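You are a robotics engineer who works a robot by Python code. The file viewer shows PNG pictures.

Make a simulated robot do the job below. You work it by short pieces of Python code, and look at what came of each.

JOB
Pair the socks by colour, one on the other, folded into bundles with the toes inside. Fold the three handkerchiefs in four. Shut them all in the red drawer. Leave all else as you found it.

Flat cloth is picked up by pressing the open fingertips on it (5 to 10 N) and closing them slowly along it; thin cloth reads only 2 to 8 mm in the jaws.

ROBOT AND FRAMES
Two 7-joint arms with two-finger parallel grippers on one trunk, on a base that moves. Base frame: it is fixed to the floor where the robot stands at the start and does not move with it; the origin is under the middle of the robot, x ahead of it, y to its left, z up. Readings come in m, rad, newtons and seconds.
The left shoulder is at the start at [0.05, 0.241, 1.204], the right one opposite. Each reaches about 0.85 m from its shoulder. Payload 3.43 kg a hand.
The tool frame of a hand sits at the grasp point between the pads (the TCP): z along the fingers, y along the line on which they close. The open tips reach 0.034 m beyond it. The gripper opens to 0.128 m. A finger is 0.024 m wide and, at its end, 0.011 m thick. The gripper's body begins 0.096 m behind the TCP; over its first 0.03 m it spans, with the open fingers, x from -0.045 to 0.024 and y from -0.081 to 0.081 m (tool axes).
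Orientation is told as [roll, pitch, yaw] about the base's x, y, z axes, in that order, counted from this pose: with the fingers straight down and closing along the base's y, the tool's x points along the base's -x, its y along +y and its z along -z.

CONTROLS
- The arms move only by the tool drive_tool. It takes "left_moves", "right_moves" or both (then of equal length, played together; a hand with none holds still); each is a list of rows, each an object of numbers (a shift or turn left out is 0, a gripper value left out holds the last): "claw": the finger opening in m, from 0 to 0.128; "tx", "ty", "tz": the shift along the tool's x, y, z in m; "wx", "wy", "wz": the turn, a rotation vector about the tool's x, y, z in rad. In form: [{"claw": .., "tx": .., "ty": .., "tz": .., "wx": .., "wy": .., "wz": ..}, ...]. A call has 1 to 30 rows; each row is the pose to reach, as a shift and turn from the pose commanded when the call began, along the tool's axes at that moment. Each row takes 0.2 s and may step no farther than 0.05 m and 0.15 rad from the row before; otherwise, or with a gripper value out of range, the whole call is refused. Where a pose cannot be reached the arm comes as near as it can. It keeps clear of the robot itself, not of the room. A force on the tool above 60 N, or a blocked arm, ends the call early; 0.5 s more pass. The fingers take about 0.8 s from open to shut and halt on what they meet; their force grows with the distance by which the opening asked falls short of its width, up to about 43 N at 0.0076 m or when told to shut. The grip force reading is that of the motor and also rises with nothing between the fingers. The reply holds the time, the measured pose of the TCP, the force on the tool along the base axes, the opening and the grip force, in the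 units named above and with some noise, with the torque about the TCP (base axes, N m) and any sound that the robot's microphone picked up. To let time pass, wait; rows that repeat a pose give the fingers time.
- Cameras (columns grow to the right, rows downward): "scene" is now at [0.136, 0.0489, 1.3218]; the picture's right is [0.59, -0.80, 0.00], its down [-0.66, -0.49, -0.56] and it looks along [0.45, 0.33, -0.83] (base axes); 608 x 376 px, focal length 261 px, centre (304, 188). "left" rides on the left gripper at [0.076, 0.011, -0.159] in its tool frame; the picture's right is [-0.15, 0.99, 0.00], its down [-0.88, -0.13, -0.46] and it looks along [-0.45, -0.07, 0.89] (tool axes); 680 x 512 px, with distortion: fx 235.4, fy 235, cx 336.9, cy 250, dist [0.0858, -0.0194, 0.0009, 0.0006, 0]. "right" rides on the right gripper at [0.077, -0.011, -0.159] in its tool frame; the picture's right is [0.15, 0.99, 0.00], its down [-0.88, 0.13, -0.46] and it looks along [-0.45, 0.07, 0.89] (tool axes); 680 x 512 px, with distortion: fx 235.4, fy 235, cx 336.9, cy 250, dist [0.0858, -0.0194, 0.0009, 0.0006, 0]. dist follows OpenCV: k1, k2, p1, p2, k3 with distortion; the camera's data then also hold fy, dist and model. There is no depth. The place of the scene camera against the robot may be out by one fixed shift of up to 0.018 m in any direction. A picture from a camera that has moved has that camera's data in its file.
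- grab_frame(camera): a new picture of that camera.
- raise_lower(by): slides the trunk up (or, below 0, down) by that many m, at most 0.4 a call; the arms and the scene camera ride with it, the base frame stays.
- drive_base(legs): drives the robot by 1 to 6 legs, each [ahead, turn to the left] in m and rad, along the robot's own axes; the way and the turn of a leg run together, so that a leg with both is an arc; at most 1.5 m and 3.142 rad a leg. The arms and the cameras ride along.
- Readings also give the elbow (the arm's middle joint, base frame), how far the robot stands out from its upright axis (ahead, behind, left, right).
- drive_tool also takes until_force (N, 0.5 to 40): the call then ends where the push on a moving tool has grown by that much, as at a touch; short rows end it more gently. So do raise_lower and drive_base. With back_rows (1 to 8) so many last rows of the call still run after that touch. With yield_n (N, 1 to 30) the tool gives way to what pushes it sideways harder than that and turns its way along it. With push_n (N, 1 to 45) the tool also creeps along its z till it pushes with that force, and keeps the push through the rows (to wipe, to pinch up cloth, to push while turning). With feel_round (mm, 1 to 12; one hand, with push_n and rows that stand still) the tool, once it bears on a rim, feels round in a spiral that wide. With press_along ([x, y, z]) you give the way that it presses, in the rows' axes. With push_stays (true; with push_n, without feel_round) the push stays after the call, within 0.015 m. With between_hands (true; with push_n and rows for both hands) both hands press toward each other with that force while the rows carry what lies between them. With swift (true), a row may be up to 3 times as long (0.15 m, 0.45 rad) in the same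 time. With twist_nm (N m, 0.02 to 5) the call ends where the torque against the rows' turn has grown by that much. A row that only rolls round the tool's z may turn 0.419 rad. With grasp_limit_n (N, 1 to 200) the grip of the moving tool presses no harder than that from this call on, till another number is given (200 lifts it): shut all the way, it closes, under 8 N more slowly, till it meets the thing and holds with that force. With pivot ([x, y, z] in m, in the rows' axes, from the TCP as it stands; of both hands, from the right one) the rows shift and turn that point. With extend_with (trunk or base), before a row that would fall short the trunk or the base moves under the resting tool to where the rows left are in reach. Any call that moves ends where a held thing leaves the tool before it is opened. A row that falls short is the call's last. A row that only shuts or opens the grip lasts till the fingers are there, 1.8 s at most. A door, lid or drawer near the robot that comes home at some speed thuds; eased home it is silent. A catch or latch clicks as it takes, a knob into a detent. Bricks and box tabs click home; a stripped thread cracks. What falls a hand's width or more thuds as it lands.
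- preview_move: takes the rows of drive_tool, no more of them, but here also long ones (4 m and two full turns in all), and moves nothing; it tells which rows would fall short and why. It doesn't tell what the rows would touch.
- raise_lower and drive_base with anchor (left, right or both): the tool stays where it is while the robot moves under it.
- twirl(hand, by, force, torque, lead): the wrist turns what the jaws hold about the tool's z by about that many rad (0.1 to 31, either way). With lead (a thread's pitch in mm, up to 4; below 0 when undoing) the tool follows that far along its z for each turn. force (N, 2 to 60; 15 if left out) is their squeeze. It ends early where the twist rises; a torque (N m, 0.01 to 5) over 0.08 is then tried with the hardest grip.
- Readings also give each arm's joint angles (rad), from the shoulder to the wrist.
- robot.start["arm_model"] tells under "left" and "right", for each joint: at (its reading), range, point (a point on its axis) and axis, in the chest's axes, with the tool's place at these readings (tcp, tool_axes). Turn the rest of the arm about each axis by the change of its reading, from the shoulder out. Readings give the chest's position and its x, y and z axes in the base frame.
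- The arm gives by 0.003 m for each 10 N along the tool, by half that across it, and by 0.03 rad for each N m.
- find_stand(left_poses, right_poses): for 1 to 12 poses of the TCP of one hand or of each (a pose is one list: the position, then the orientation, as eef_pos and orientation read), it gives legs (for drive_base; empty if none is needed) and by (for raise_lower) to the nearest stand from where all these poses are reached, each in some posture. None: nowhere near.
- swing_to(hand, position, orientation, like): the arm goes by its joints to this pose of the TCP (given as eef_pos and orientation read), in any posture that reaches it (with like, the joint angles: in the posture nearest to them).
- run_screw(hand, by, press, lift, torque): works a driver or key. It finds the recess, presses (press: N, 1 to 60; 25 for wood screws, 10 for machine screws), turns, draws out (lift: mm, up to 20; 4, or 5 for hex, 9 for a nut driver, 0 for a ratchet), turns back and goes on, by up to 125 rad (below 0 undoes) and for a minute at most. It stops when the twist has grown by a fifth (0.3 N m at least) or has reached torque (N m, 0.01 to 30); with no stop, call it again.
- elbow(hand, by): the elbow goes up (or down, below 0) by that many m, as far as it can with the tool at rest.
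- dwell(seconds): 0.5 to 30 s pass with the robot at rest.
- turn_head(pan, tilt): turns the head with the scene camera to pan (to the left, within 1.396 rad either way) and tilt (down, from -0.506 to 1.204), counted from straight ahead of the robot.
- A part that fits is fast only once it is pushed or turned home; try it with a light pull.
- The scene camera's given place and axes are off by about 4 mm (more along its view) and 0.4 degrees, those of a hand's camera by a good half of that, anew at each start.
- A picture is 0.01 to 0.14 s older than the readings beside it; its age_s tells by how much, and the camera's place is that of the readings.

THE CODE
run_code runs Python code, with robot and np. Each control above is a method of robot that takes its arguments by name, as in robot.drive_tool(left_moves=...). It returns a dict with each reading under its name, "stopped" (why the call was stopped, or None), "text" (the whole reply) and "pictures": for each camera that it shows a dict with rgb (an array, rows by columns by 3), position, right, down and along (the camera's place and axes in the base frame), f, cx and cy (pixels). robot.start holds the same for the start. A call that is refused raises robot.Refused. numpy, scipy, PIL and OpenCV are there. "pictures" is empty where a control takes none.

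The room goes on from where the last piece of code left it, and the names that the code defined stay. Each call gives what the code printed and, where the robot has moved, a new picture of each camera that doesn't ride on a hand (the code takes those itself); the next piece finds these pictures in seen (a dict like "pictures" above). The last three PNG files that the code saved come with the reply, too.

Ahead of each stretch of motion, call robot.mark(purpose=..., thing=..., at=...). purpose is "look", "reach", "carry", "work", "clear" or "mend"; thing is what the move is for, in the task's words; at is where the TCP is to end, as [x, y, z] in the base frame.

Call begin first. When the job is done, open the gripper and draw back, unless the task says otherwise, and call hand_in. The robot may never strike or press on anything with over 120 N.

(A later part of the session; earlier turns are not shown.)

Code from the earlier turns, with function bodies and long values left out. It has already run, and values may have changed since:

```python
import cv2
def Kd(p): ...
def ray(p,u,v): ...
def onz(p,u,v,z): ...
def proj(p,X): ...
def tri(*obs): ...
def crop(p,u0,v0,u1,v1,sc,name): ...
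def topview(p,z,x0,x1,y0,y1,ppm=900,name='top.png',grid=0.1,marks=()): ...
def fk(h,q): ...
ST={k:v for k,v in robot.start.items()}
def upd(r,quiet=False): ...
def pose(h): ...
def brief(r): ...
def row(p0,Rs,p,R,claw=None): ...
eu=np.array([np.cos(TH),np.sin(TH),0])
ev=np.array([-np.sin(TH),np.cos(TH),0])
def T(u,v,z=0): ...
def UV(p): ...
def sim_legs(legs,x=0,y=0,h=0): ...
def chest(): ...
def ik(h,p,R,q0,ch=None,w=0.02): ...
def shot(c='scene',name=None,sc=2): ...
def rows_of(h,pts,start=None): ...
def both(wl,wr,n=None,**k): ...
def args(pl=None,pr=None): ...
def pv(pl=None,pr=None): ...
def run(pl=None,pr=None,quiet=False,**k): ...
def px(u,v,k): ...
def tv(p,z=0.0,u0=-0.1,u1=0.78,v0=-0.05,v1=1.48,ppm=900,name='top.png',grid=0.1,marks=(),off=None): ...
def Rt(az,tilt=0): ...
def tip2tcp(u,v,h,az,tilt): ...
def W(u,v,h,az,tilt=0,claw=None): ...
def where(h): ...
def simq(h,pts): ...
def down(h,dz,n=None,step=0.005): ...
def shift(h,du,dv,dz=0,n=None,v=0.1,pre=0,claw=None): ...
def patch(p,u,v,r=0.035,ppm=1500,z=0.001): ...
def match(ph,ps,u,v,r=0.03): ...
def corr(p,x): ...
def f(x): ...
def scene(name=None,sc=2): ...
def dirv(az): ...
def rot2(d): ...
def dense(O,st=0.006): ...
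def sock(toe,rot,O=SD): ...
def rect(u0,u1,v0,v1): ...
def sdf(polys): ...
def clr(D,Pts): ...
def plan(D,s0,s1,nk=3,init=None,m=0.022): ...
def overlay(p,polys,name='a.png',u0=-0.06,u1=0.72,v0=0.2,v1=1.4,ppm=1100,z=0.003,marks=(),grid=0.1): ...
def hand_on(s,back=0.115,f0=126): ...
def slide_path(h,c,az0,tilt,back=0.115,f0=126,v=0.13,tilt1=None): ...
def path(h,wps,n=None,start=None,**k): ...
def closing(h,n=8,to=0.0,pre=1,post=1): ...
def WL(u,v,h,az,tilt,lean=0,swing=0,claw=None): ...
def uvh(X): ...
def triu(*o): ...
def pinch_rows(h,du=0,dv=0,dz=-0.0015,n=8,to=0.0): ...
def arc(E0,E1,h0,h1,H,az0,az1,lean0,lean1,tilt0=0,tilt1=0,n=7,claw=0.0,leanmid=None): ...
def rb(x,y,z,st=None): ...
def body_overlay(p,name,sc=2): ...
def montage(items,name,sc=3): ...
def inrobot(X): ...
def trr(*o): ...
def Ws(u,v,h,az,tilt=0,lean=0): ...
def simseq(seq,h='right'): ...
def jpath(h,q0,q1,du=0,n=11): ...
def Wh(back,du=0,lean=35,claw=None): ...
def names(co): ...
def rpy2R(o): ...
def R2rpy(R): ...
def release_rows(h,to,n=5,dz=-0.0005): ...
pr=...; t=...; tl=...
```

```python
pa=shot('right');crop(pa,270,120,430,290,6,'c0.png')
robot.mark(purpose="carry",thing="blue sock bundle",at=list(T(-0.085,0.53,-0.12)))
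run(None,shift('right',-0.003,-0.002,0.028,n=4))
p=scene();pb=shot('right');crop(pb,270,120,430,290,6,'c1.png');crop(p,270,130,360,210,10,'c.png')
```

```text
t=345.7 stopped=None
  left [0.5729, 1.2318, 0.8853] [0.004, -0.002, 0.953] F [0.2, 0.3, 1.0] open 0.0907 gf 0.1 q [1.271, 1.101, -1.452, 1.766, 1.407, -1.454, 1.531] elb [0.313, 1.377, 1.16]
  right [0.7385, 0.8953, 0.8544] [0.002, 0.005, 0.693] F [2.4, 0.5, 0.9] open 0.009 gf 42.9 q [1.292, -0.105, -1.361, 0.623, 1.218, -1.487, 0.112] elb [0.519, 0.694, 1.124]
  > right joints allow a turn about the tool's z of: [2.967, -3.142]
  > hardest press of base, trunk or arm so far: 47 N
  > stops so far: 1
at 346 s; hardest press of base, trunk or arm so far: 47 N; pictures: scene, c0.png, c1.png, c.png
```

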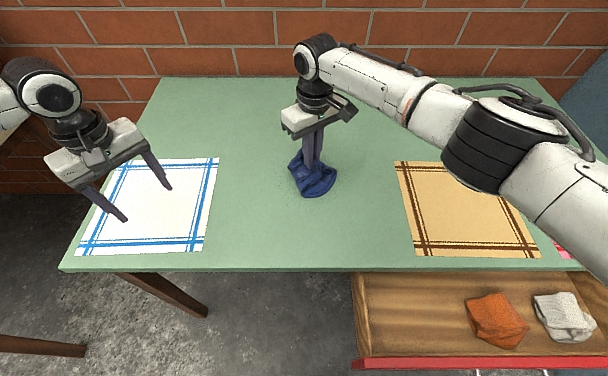

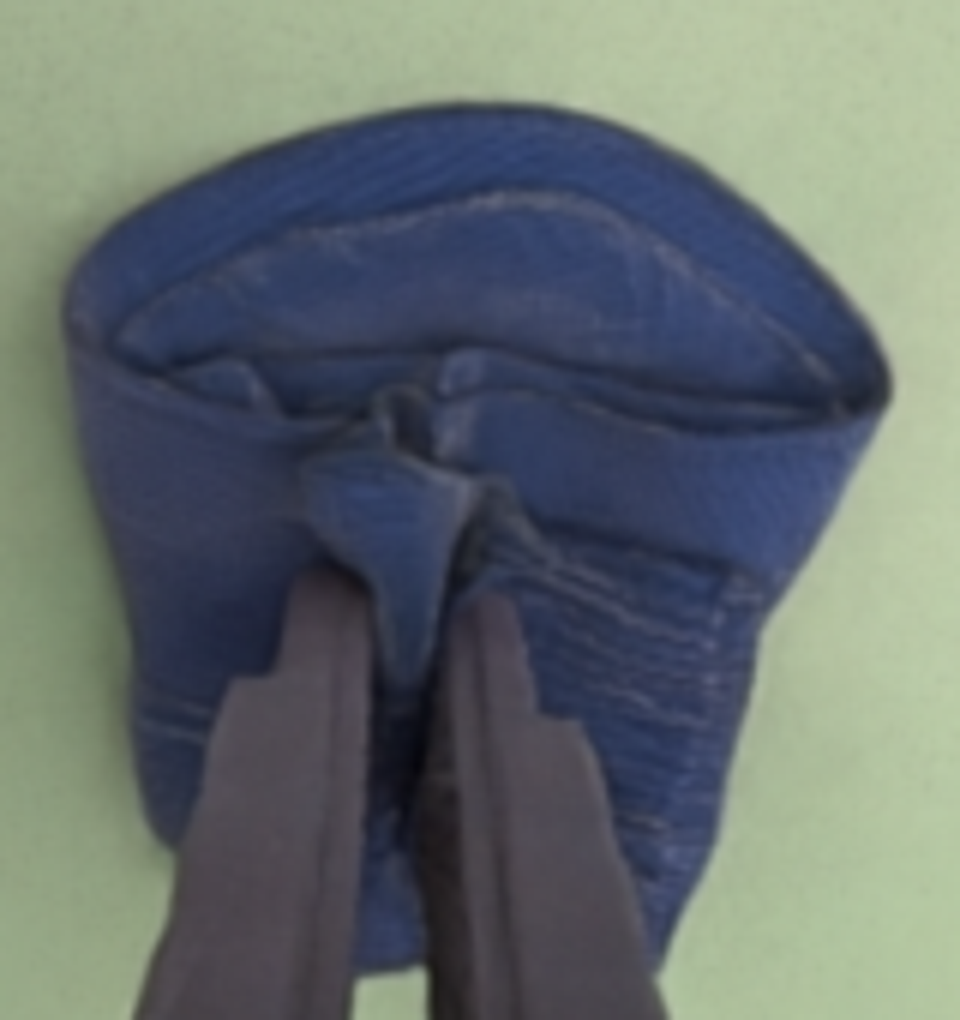

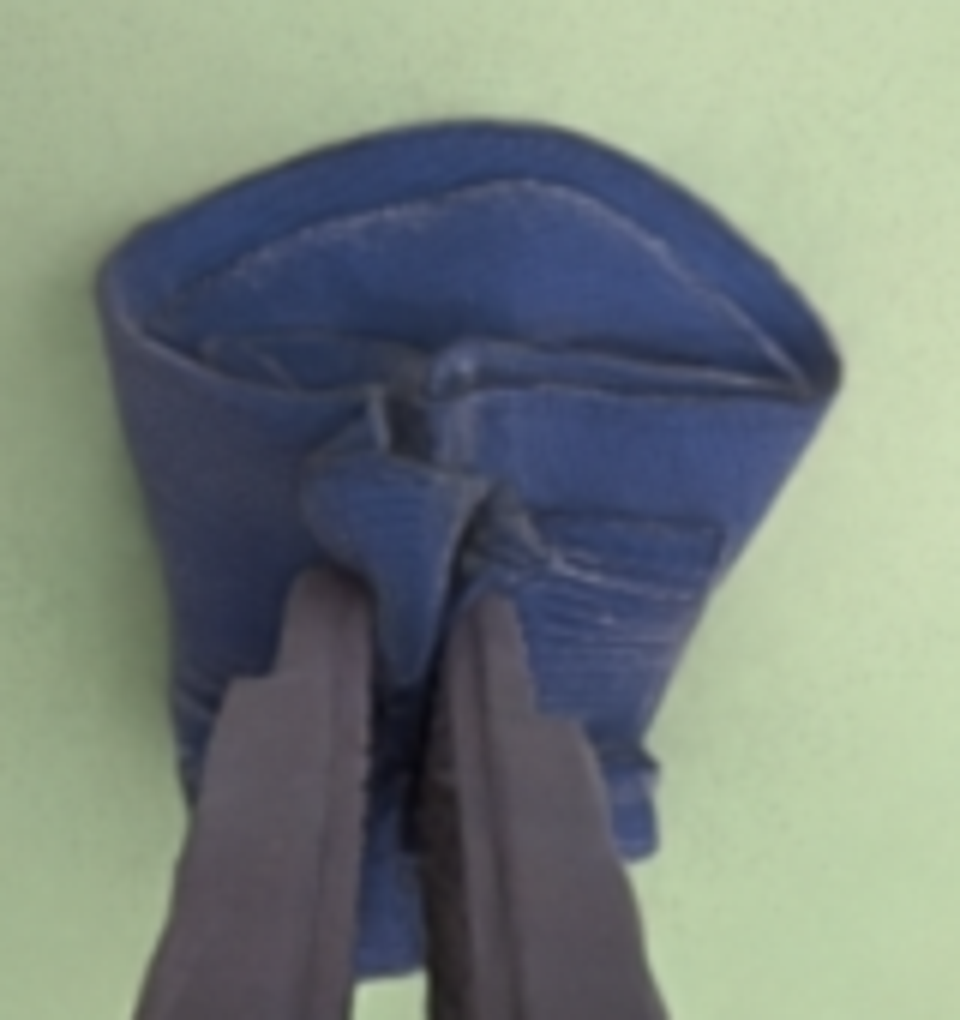

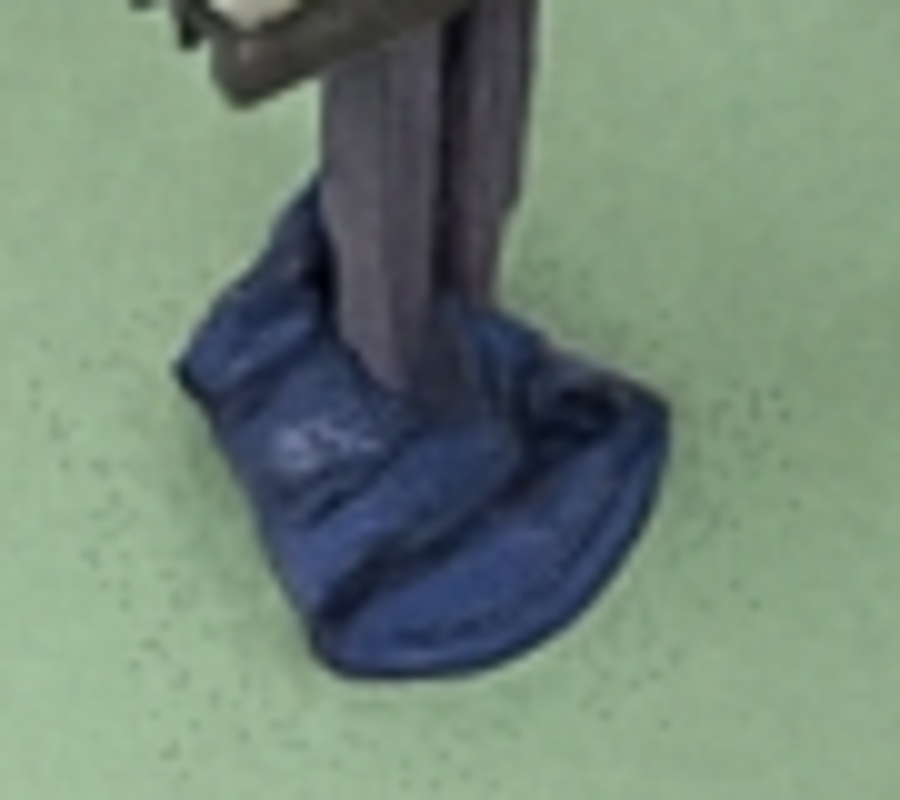

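```python
pr=path('right',[W(0.215,0.833,0.085,34,0),W(0.185,0.805,0.125,30,0)],v=0.11)
pv(None,pr);run(None,pr)
p=scene();pb=shot('right');crop(pb,270,120,430,290,6,'c1.png');crop(p,280,110,380,220,9,'c.png')
```

```text
preview(7 rows): every row is in reach
t=347.4 stopped=None
  left [0.5729, 1.2317, 0.8852] [0.004, -0.002, 0.953] F [0.2, 0.2, 0.9] open 0.0907 gf 0.0 q [1.271, 1.103, -1.452, 1.766, 1.407, -1.454, 1.529] elb [0.313, 1.377, 1.16]
  right [0.7023, 0.8567, 0.9393] [0.002, -0.005, 0.613] F [2.8, -0.1, -0.9] open 0.009 gf 43.3 q [1.356, 0.178, -1.306, 1.176, 1.285, -1.688, 0.429] elb [0.534, 0.608, 1.144]
  > right joints allow a turn about the tool's z of: [2.618, -3.316]
  > hardest press of base, trunk or arm so far: 47 N
  > stops so far: 1
at 348 s; hardest press of base, trunk or arm so far: 47 N; pictures: scene, c1.png, c.png
```

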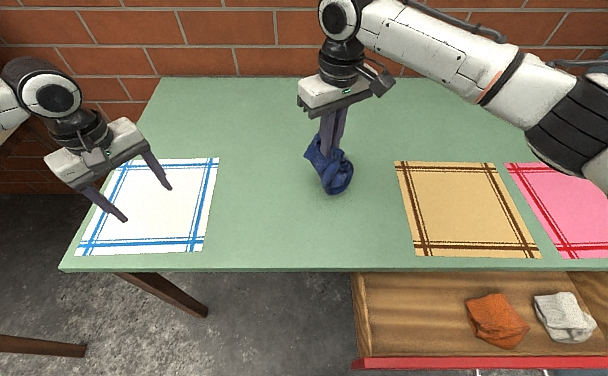

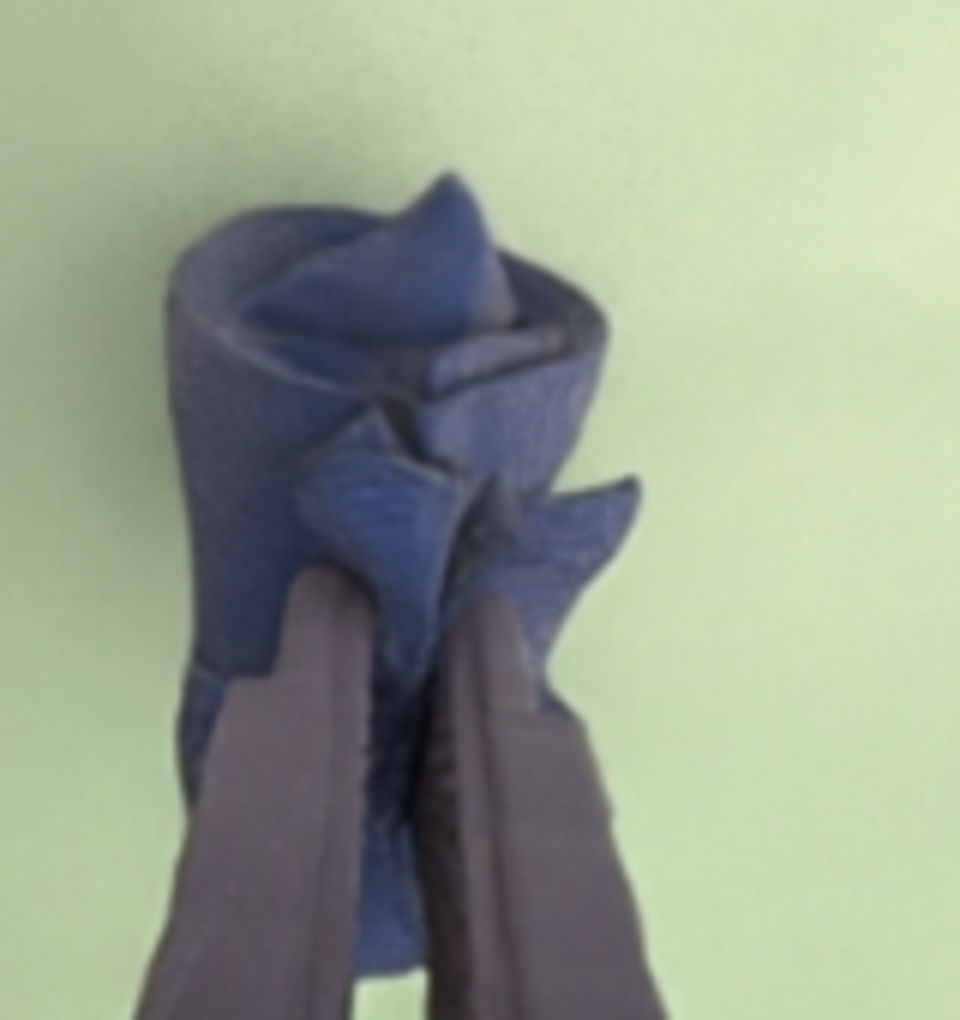

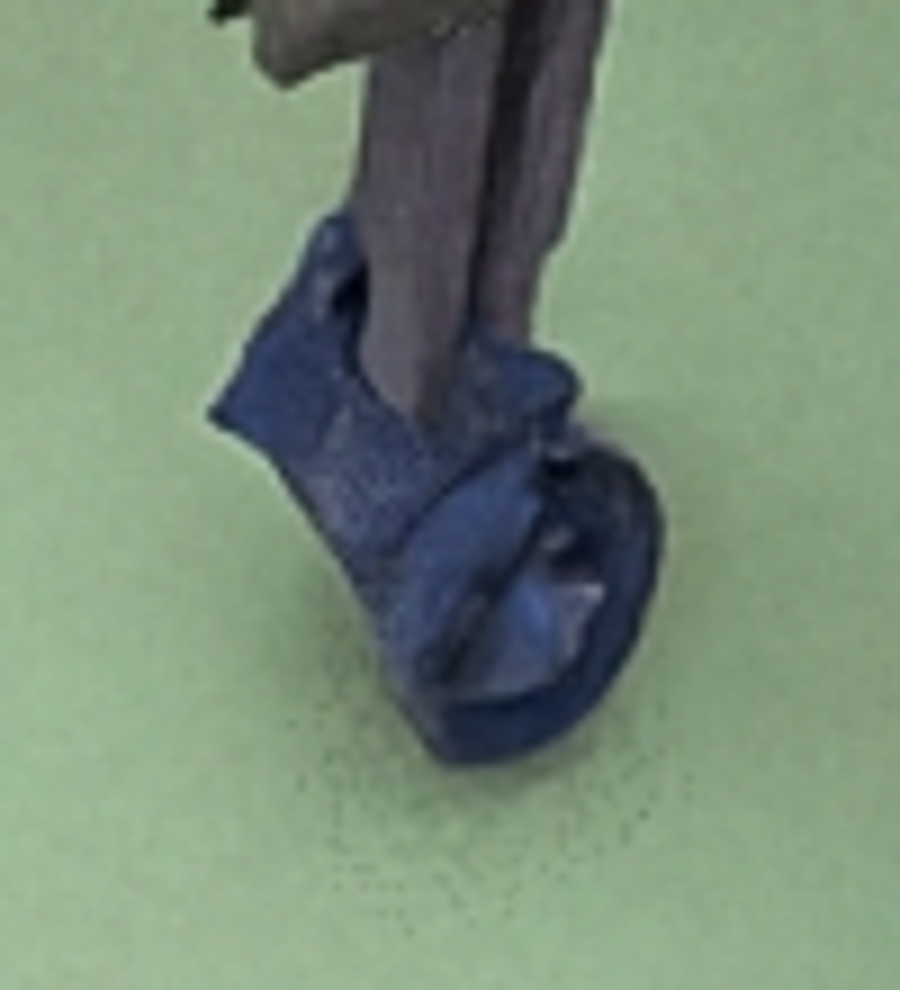

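```python
wps=[W(0.06,0.69,0.13,16,0),W(-0.04,0.57,0.125,3,0),W(-0.083,0.53,0.085,0,0),W(-0.089,0.53,-0.02,0,0),W(-0.088,0.532,-0.10,0,0)]
pr=path('right',wps,v=0.18)
t=pv(None,pr);simq('right',pr)
if 'short' not in t:
    run(None,pr,quiet=True);print(where('right'))
    shot('right','r0.png',1.2)
    run(None,path('right',[W(-0.084,0.532,-0.165,0,0)],n=13,ease=False),until_force=6)
print(where('right'))
p=scene('s.png');_=shot('right','r.png',1.5)
```

```text
preview(19 rows): every row is in reach
right 0 [ 1.35  0.21 -1.3   1.23  1.29 -1.7   0.46] 0.0 0.0 elbow uvz [-0.01  0.56] 1.14
right 4 [ 1.24  0.59 -1.24  1.83  1.34 -1.77  0.85] 0.0 0.0 elbow uvz [-0.05  0.45] 1.12
right 8 [ 1.13  1.05 -1.17  2.25  1.41 -1.71  1.02] 0.0 0.0 elbow uvz [-0.15  0.34] 1.14
right 12 [ 0.93  1.49 -1.27  2.44  1.28 -1.39  0.98] 0.0 0.0 elbow uvz [-0.26  0.3 ] 1.18
right 16 [ 0.69  1.3  -1.47  2.18  0.9  -1.12  1.04] 0.0 0.0 elbow uvz [-0.24  0.31] 1.13
right 18 [ 0.64  1.23 -1.5   2.08  0.85 -1.06  1.04] 0.0 0.0 elbow uvz [-0.23  0.32] 1.11
[-0.0901  0.5339 -0.0997]
t=355.2 stopped=stopped in row 13 (right hand): the force on the tool changed by as much as was asked; the commanded pose now lies on the row's line, as far along as the tool got
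  left [0.5727, 1.2318, 0.8851] [0.004, -0.002, 0.953] F [0.0, -0.1, 1.2] open 0.0907 gf 0.0 q [1.271, 1.101, -1.452, 1.766, 1.407, -1.454, 1.531] elb [0.313, 1.377, 1.16]
  right [0.4571, 0.564, 0.6593] [0.0, 0.003, 0.08] F [3.6, 0.3, 3.6] open 0.0083 gf 42.8 q [0.55, 1.114, -1.478, 1.895, 0.796, -0.983, 1.016] elb [0.336, 0.355, 1.074]
  > right joints allow a turn about the tool's z of: [2.094, -4.538]
  > hardest press of base, trunk or arm so far: 47 N
  > stops so far: 1
  > stopped in row 13 (right hand): the force on the tool changed by as much as was asked; the commanded pose now lies on the row's line, as far along as the tool got
[-0.0838  0.5328 -0.1547]
at 355 s; hardest press of base, trunk or arm so far: 47 N; pictures: scene, r0.png, s.png, r.png
```

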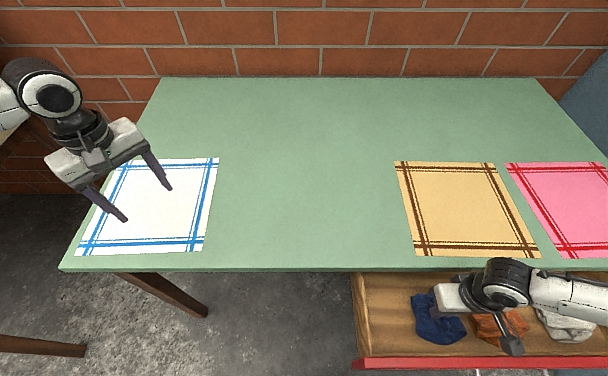

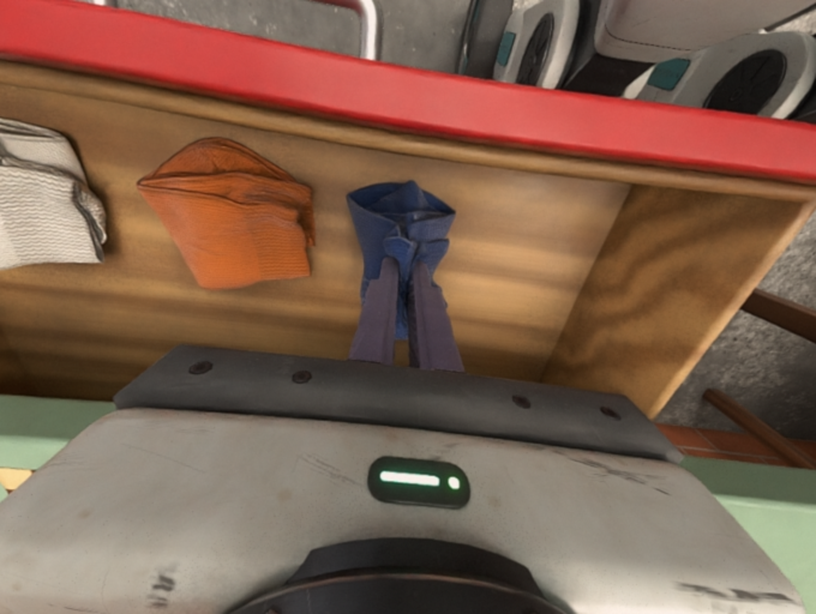

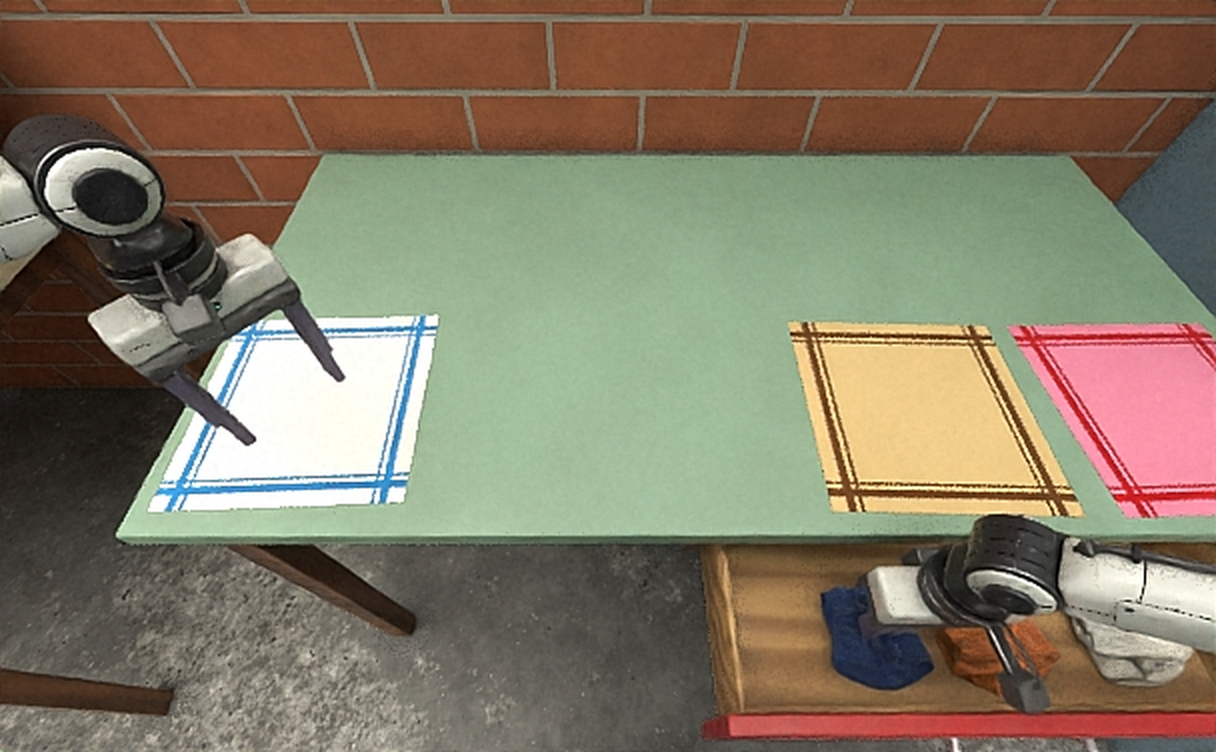

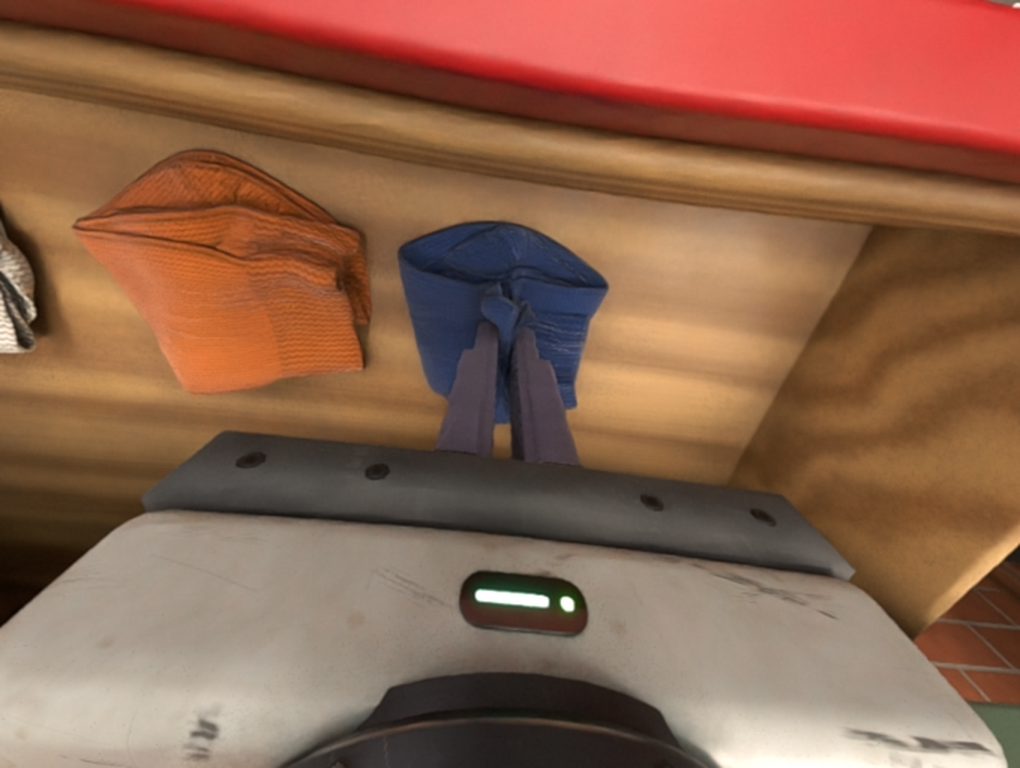

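```python
robot.mark(purpose="clear",thing="blue sock bundle",at=list(T(-0.084,0.535,0.01)))
pr=release_rows('right',0.064,dz=-0.001)
pr+=path('right',[W(-0.084,0.533,-0.11,0,0,0.064),W(-0.082,0.535,-0.02,0,0,0.064)],v=0.16,start=pr[-1][:2],claw0=0.064)
run(None,pr)
p=scene('s.png');pb=shot('right');crop(pb,60,90,460,290,3,'c1.png')
tv(p,z=0.001,u0=-0.05,u1=0.35,v0=0.0,v1=1.4,ppm=1200,name='top.png',grid=0.05);
```

```text
t=358.5 stopped=None
  left [0.5729, 1.2316, 0.8852] [0.004, -0.002, 0.953] F [-0.1, 0.0, 1.2] open 0.0907 gf 0.1 q [1.271, 1.101, -1.452, 1.766, 1.407, -1.454, 1.531] elb [0.313, 1.377, 1.16]
  right [0.4579, 0.5657, 0.7932] [0.0, -0.005, 0.08] F [2.3, -0.5, 1.9] open 0.0641 gf 0.1 q [0.684, 1.347, -1.337, 2.279, 0.991, -1.227, 1.019] elb [0.315, 0.325, 1.14]
  > right joints allow a turn about the tool's z of: [1.92, -4.014]
  > hardest press of base, trunk or arm so far: 47 N
  > stops so far: 1
at 358 s; hardest press of base, trunk or arm so far: 47 N; pictures: scene, s.png, c1.png, top.png
```

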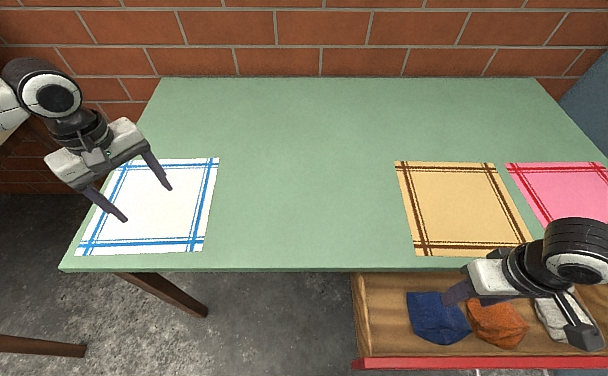

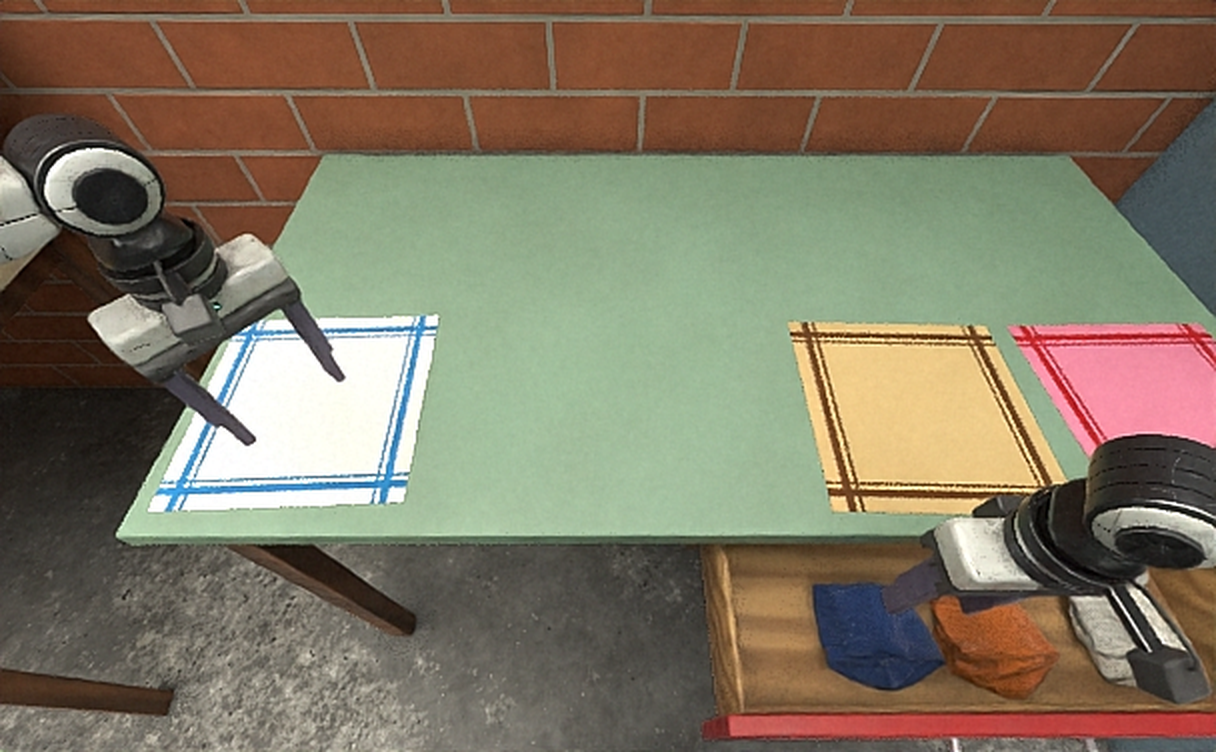

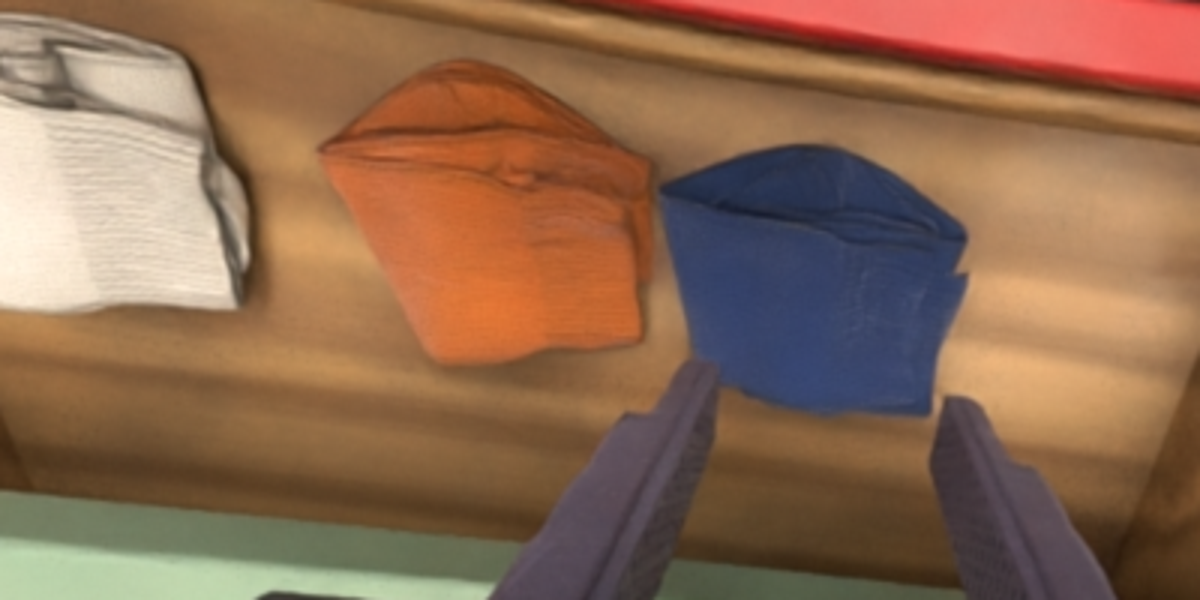

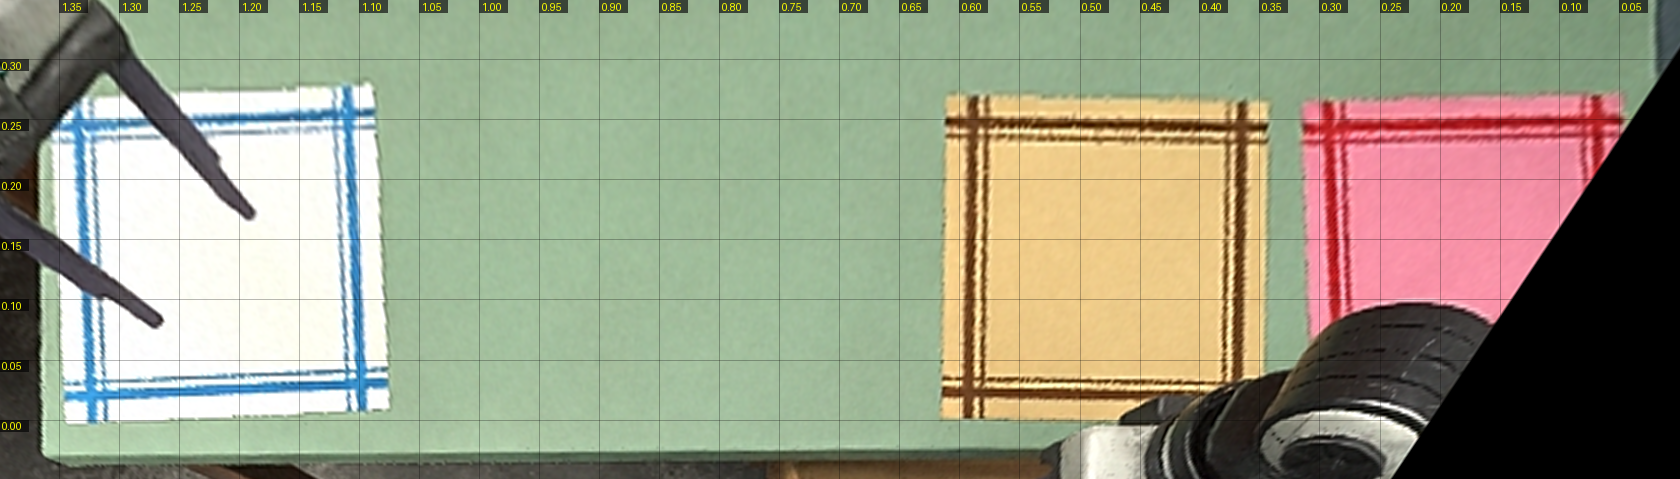

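```python
robot.mark(purpose="reach",thing="yellow handkerchief",at=list(T(0.136,0.596,0.034)))
wps=[W(-0.07,0.537,0.04,8,0),W(0.04,0.56,0.07,45,0),W(0.128,0.593,0.045,86,0,0.128),W(0.136,0.596,0.012,91,0,0.128)]
pr=path('right',wps,v=0.2,w=0.62)
t=pv(None,pr);simq('right',pr)
if 'short' not in t:
    run(None,pr,quiet=True);print(where('right'))
    run(None,down('right',0.016,6),until_force=5.5)
print(where('right'))
p=scene('s.png');_=shot('right','r.png',1.5)
```

```text
preview(16 rows): every row is in reach
right 0 [ 0.71  1.36 -1.32  2.3   1.02 -1.25  0.99] 0.0 0.0 elbow uvz [-0.25  0.3 ] 1.14
right 4 [ 0.91  1.28 -1.2   2.25  1.26 -1.48  0.53] 0.0 0.0 elbow uvz [-0.22  0.31] 1.15
right 8 [ 1.05  1.04 -1.21  1.96  1.29 -1.57 -0.02] 0.0 0.0 elbow uvz [-0.15  0.35] 1.12
right 12 [ 1.11  0.85 -1.27  1.69  1.27 -1.56 -0.56] 0.0 0.0 elbow uvz [-0.11  0.38] 1.11
right 15 [ 1.09  0.76 -1.32  1.54  1.23 -1.47 -0.83] 0.0 0.0 elbow uvz [-0.09  0.4 ] 1.1
[0.1359 0.5967 0.0114]
t=364.2 stopped=stopped in row 6 (right hand): the force on the tool changed by as much as was asked; the commanded pose now lies on the row's line, as far along as the tool got
  left [0.5728, 1.2316, 0.8852] [0.004, -0.002, 0.953] F [-0.1, -0.2, 1.6] open 0.0907 gf 0.0 q [1.271, 1.101, -1.452, 1.766, 1.407, -1.454, 1.531] elb [0.313, 1.377, 1.161]
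  right [0.6714, 0.6457, 0.8143] [0.0, 0.002, 1.672] F [3.2, -0.3, 1.5] open 0.1271 gf 0.1 q [1.075, 0.754, -1.337, 1.524, 1.22, -1.443, -0.833] elb [0.459, 0.438, 1.095]
  > right joints allow a turn about the tool's z of: [4.887, -2.094]
  > hardest press of base, trunk or arm so far: 47 N
  > stops so far: 1
  > stopped in row 6 (right hand): the force on the tool changed by as much as was asked; the commanded pose now lies on the row's line, as far along as the tool got
[1.363e-01 5.966e-01 3.000e-04]
at 364 s; hardest press of base, trunk or arm so far: 47 N; pictures: scene, s.png, r.png
```

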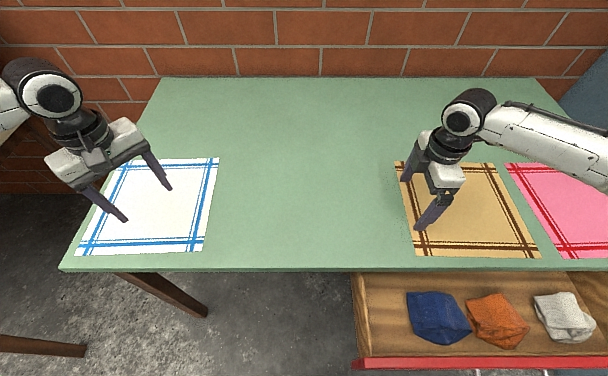

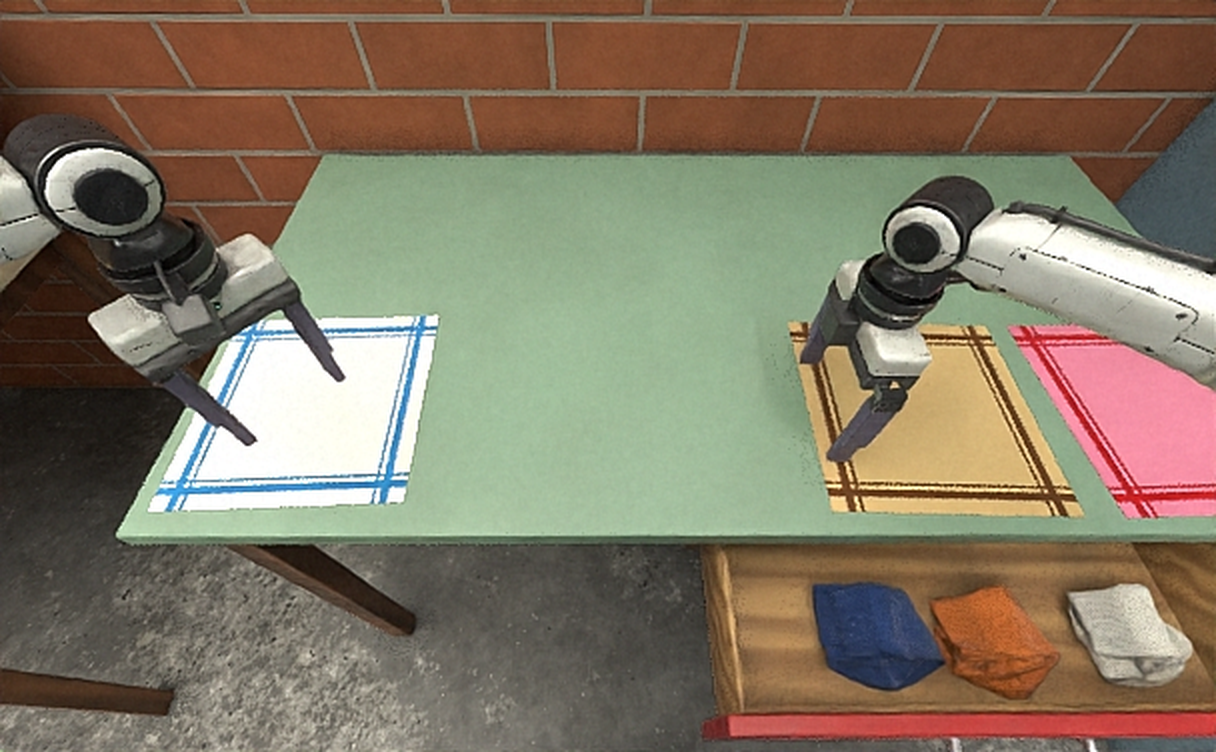

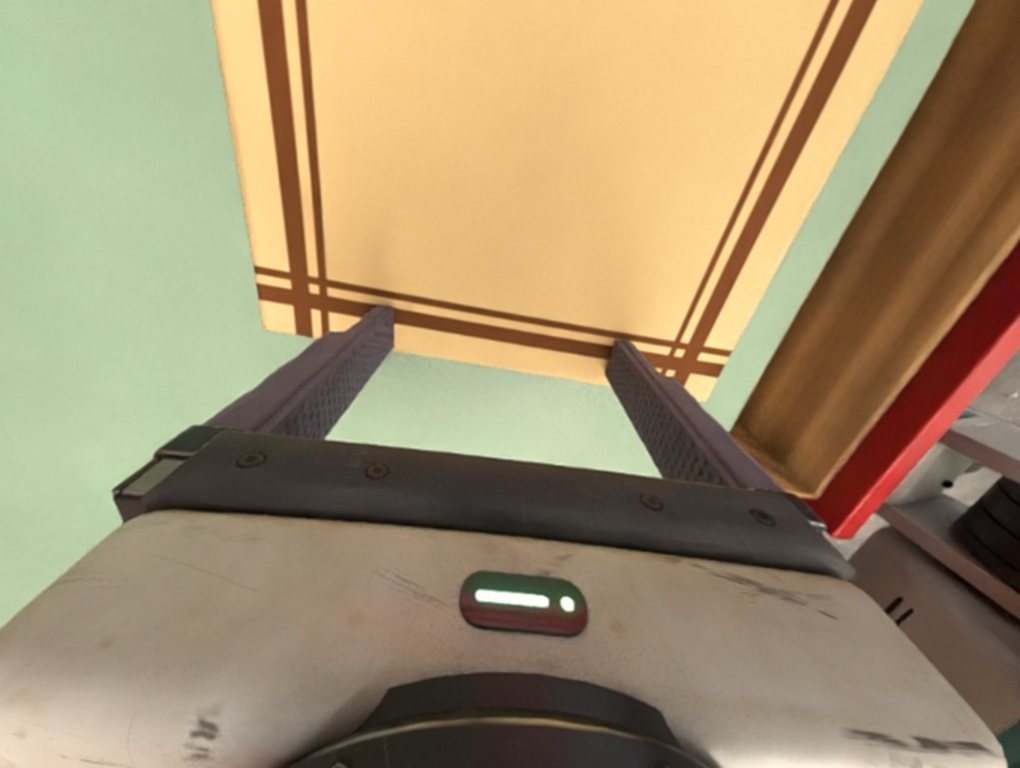

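```python
robot.mark(purpose="carry",thing="yellow handkerchief",at=list(T(0.133,0.93,0.033)))
st=W(0.136,0.5966,-0.0009,91,0)
pr=[st]+path('right',[W(0.133,0.93,-0.0009,90,0)],v=0.12,start=st[:2])
t=pv(None,pr)
if 'short' not in t: run(None,pr)
print(where('right'))
p=scene('s.png');pb=shot('right','r.png',1.5)
```

```text
preview(17 rows): every row is in reach
t=367.8 stopped=None
  left [0.5727, 1.2316, 0.8854] [0.004, -0.002, 0.953] F [-0.1, -0.2, 1.3] open 0.0907 gf 0.1 q [1.269, 1.101, -1.454, 1.766, 1.405, -1.452, 1.531] elb [0.314, 1.377, 1.161]
  right [0.6395, 0.9779, 0.8144] [0.0, 0.003, 1.654] F [1.3, -2.3, 6.6] open 0.1271 gf 0.2 q [1.14, -0.183, -1.391, 0.88, 1.08, -1.496, -0.522] elb [0.497, 0.716, 1.083]
  > right joints allow a turn about the tool's z of: [3.491, -2.443]
  > hardest press of base, trunk or arm so far: 47 N
  > stops so far: 1
[1.321e-01 9.304e-01 4.000e-04]
at 368 s; hardest press of base, trunk or arm so far: 47 N; pictures: scene, s.png, r.png
```

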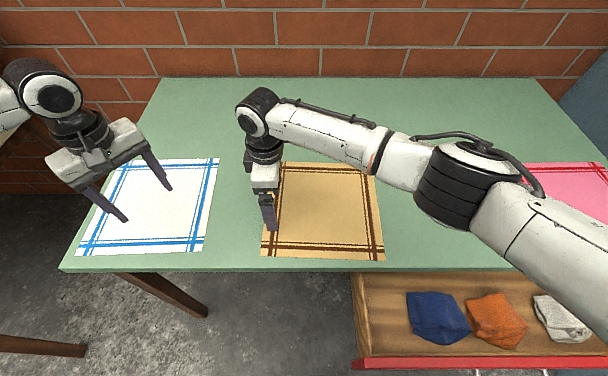

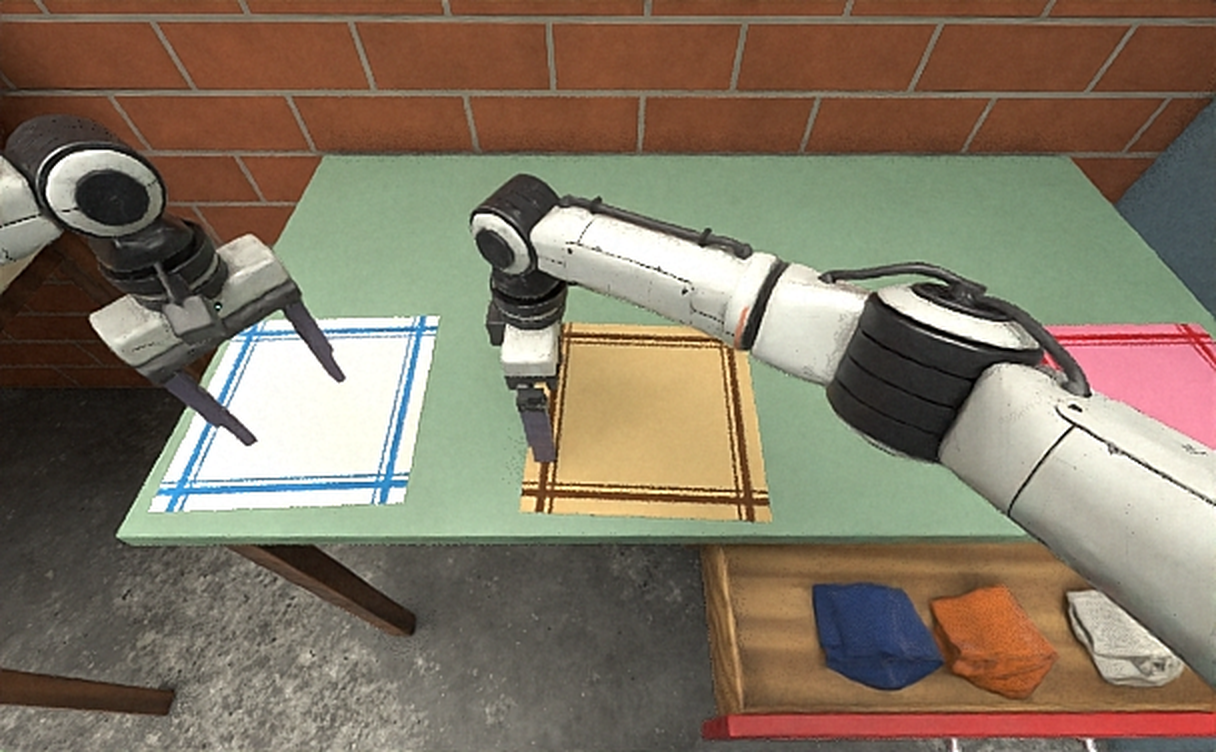

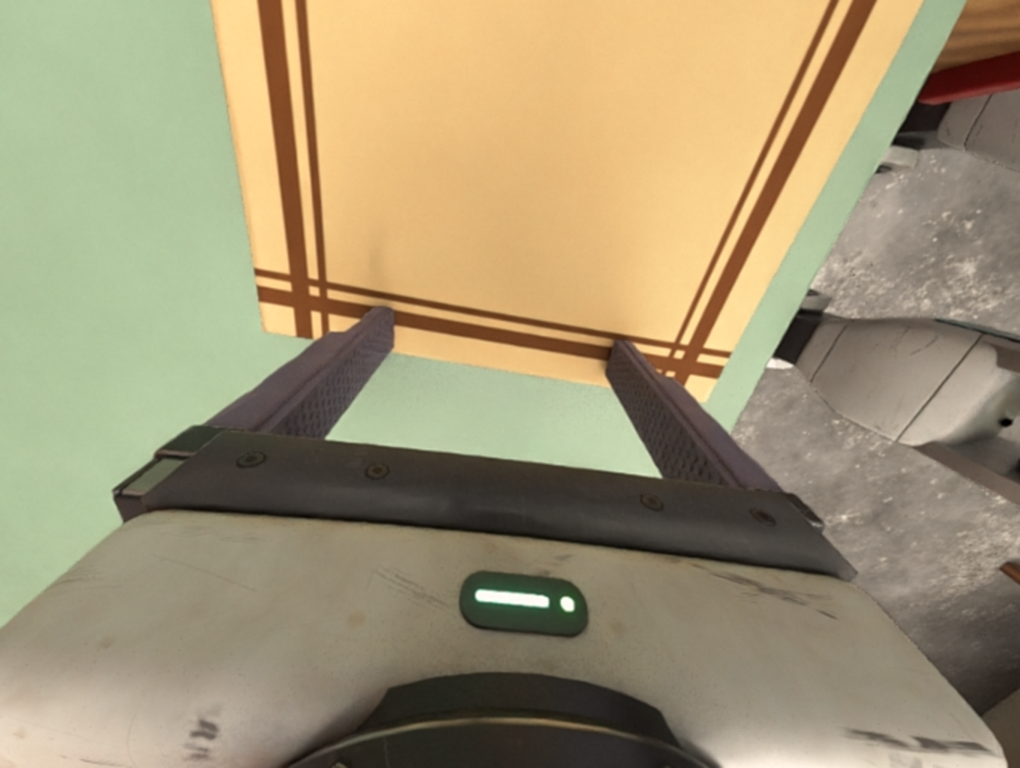

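```python
def greenness(img):
    x=img.astype(float)+1;return (x[...,1]-np.maximum(x[...,0],x[...,2]))/x.sum(-1)*3
def edge_fit(p_,A_,B_,out,z=0.001,half=0.014,ts=np.linspace(0.06,0.94,23),verbose=False):
    """edge points between corner guesses A_,B_ (u,v); out: outward normal"""
    A_=np.array(A_);B_=np.array(B_);out=np.array(out,float);pts=[]
    ss=np.linspace(-half,half,113)
    for t_ in ts:
        Q=A_+(B_-A_)*t_+ss[:,None]*out
        X=T(0,0,z)+Q[:,:1]*eu+Q[:,1:]*ev;uv=proj(p_,X).astype(np.float32)
        H_,W_=p_['rgb'].shape[:2]
        if uv[:,0].min()<1 or uv[:,1].min()<1 or uv[:,0].max()>W_-2 or uv[:,1].max()>H_-2: continue
        col=cv2.remap(p_['rgb'].astype(np.float32),uv[None,:,0],uv[None,:,1],cv2.INTER_LINEAR)[0]
        co=col[-14:].mean(0);ci=col[:14].mean(0)
        if greenness(co)<0.06 or greenness(ci)>0.03 or ci.sum()<400: continue
        a_=((col-ci)@(co-ci))/((co-ci)@(co-ci));k_=np.where(a_>0.5)[0][0]
        if k_==0: continue
        s_=ss[k_-1]+(0.5-a_[k_-1])/(a_[k_]-a_[k_-1])*(ss[1]-ss[0]);pts.append(A_+(B_-A_)*t_+s_*out)
    return np.array(pts)
def sqfit(p_,u0,u1,v0,v1,z=0.001):
    E={'near':edge_fit(p_,(u0,v0),(u0,v1),(-1,0),z),'far':edge_fit(p_,(u1,v0),(u1,v1),(1,0),z),'right':edge_fit(p_,(u0,v0),(u1,v0),(0,-1),z),'left':edge_fit(p_,(u0,v1),(u1,v1),(0,1),z)}
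    res={}
    for k_,P_ in E.items():
        if len(P_)<3: print(k_,'none');continue
        i_=0 if k_ in('near','far') else 1
        x_,y_=P_[:,1-i_],P_[:,i_];m_=np.ones(len(x_),bool)
        for it in range(3):
            cf=np.polyfit(x_[m_],y_[m_],1);r_=y_-np.polyval(cf,x_);m_=abs(r_)<max(0.0012,2*r_[m_].std())
        res[k_]=cf;ends=(v0,v1) if i_==0 else (u0,u1)
        print(k_,'n',m_.sum(),'range',x_[m_].min().round(3),x_[m_].max().round(3),'at ends',np.polyval(cf,ends).round(4),'deg',np.degrees(cf[0]).round(2),'rms',r_[m_].std().round(4))
    return res
print('scene');Es=sqfit(p,-0.003,0.263,0.682,0.948)
print('right');Er=sqfit(pb,-0.003,0.263,0.682,0.948)
overlay(p,[[(-0.003,0.682),(-0.003,0.948),(0.263,0.948),(0.263,0.682)]],'a.png',-0.05,0.32,0.62,1.0,2400,0.001,grid=0.05)
overlay(pb,[[(-0.003,0.682),(-0.003,0.948),(0.263,0.948),(0.263,0.682)]],'b.png',-0.05,0.32,0.62,1.0,2400,0.001,grid=0.05)
```

```text
scene
near n 14 range 0.762 0.921 at ends [-0.0104  0.0001] deg 2.25 rms 0.0005
far n 12 range 0.772 0.889 at ends [0.2582 0.2693] deg 2.38 rms 0.0008
right n 9 range 0.034 0.13 at ends [0.6823 0.6697] deg -2.73 rms 0.0003
left n 4 range 0.013 0.056 at ends [0.9494 0.9484] deg -0.22 rms 0.0005
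right
near n 14 range 0.783 0.921 at ends [-0.0047  0.0041] deg 1.88 rms 0.0001
far n 10 range 0.815 0.932 at ends [0.2574 0.2666] deg 1.98 rms 0.0001
right none
left n 12 range 0.077 0.194 at ends [0.9501 0.943 ] deg -1.52 rms 0.0003
at 368 s; hardest press of base, trunk or arm so far: 47 N; pictures: a.png, b.png
```

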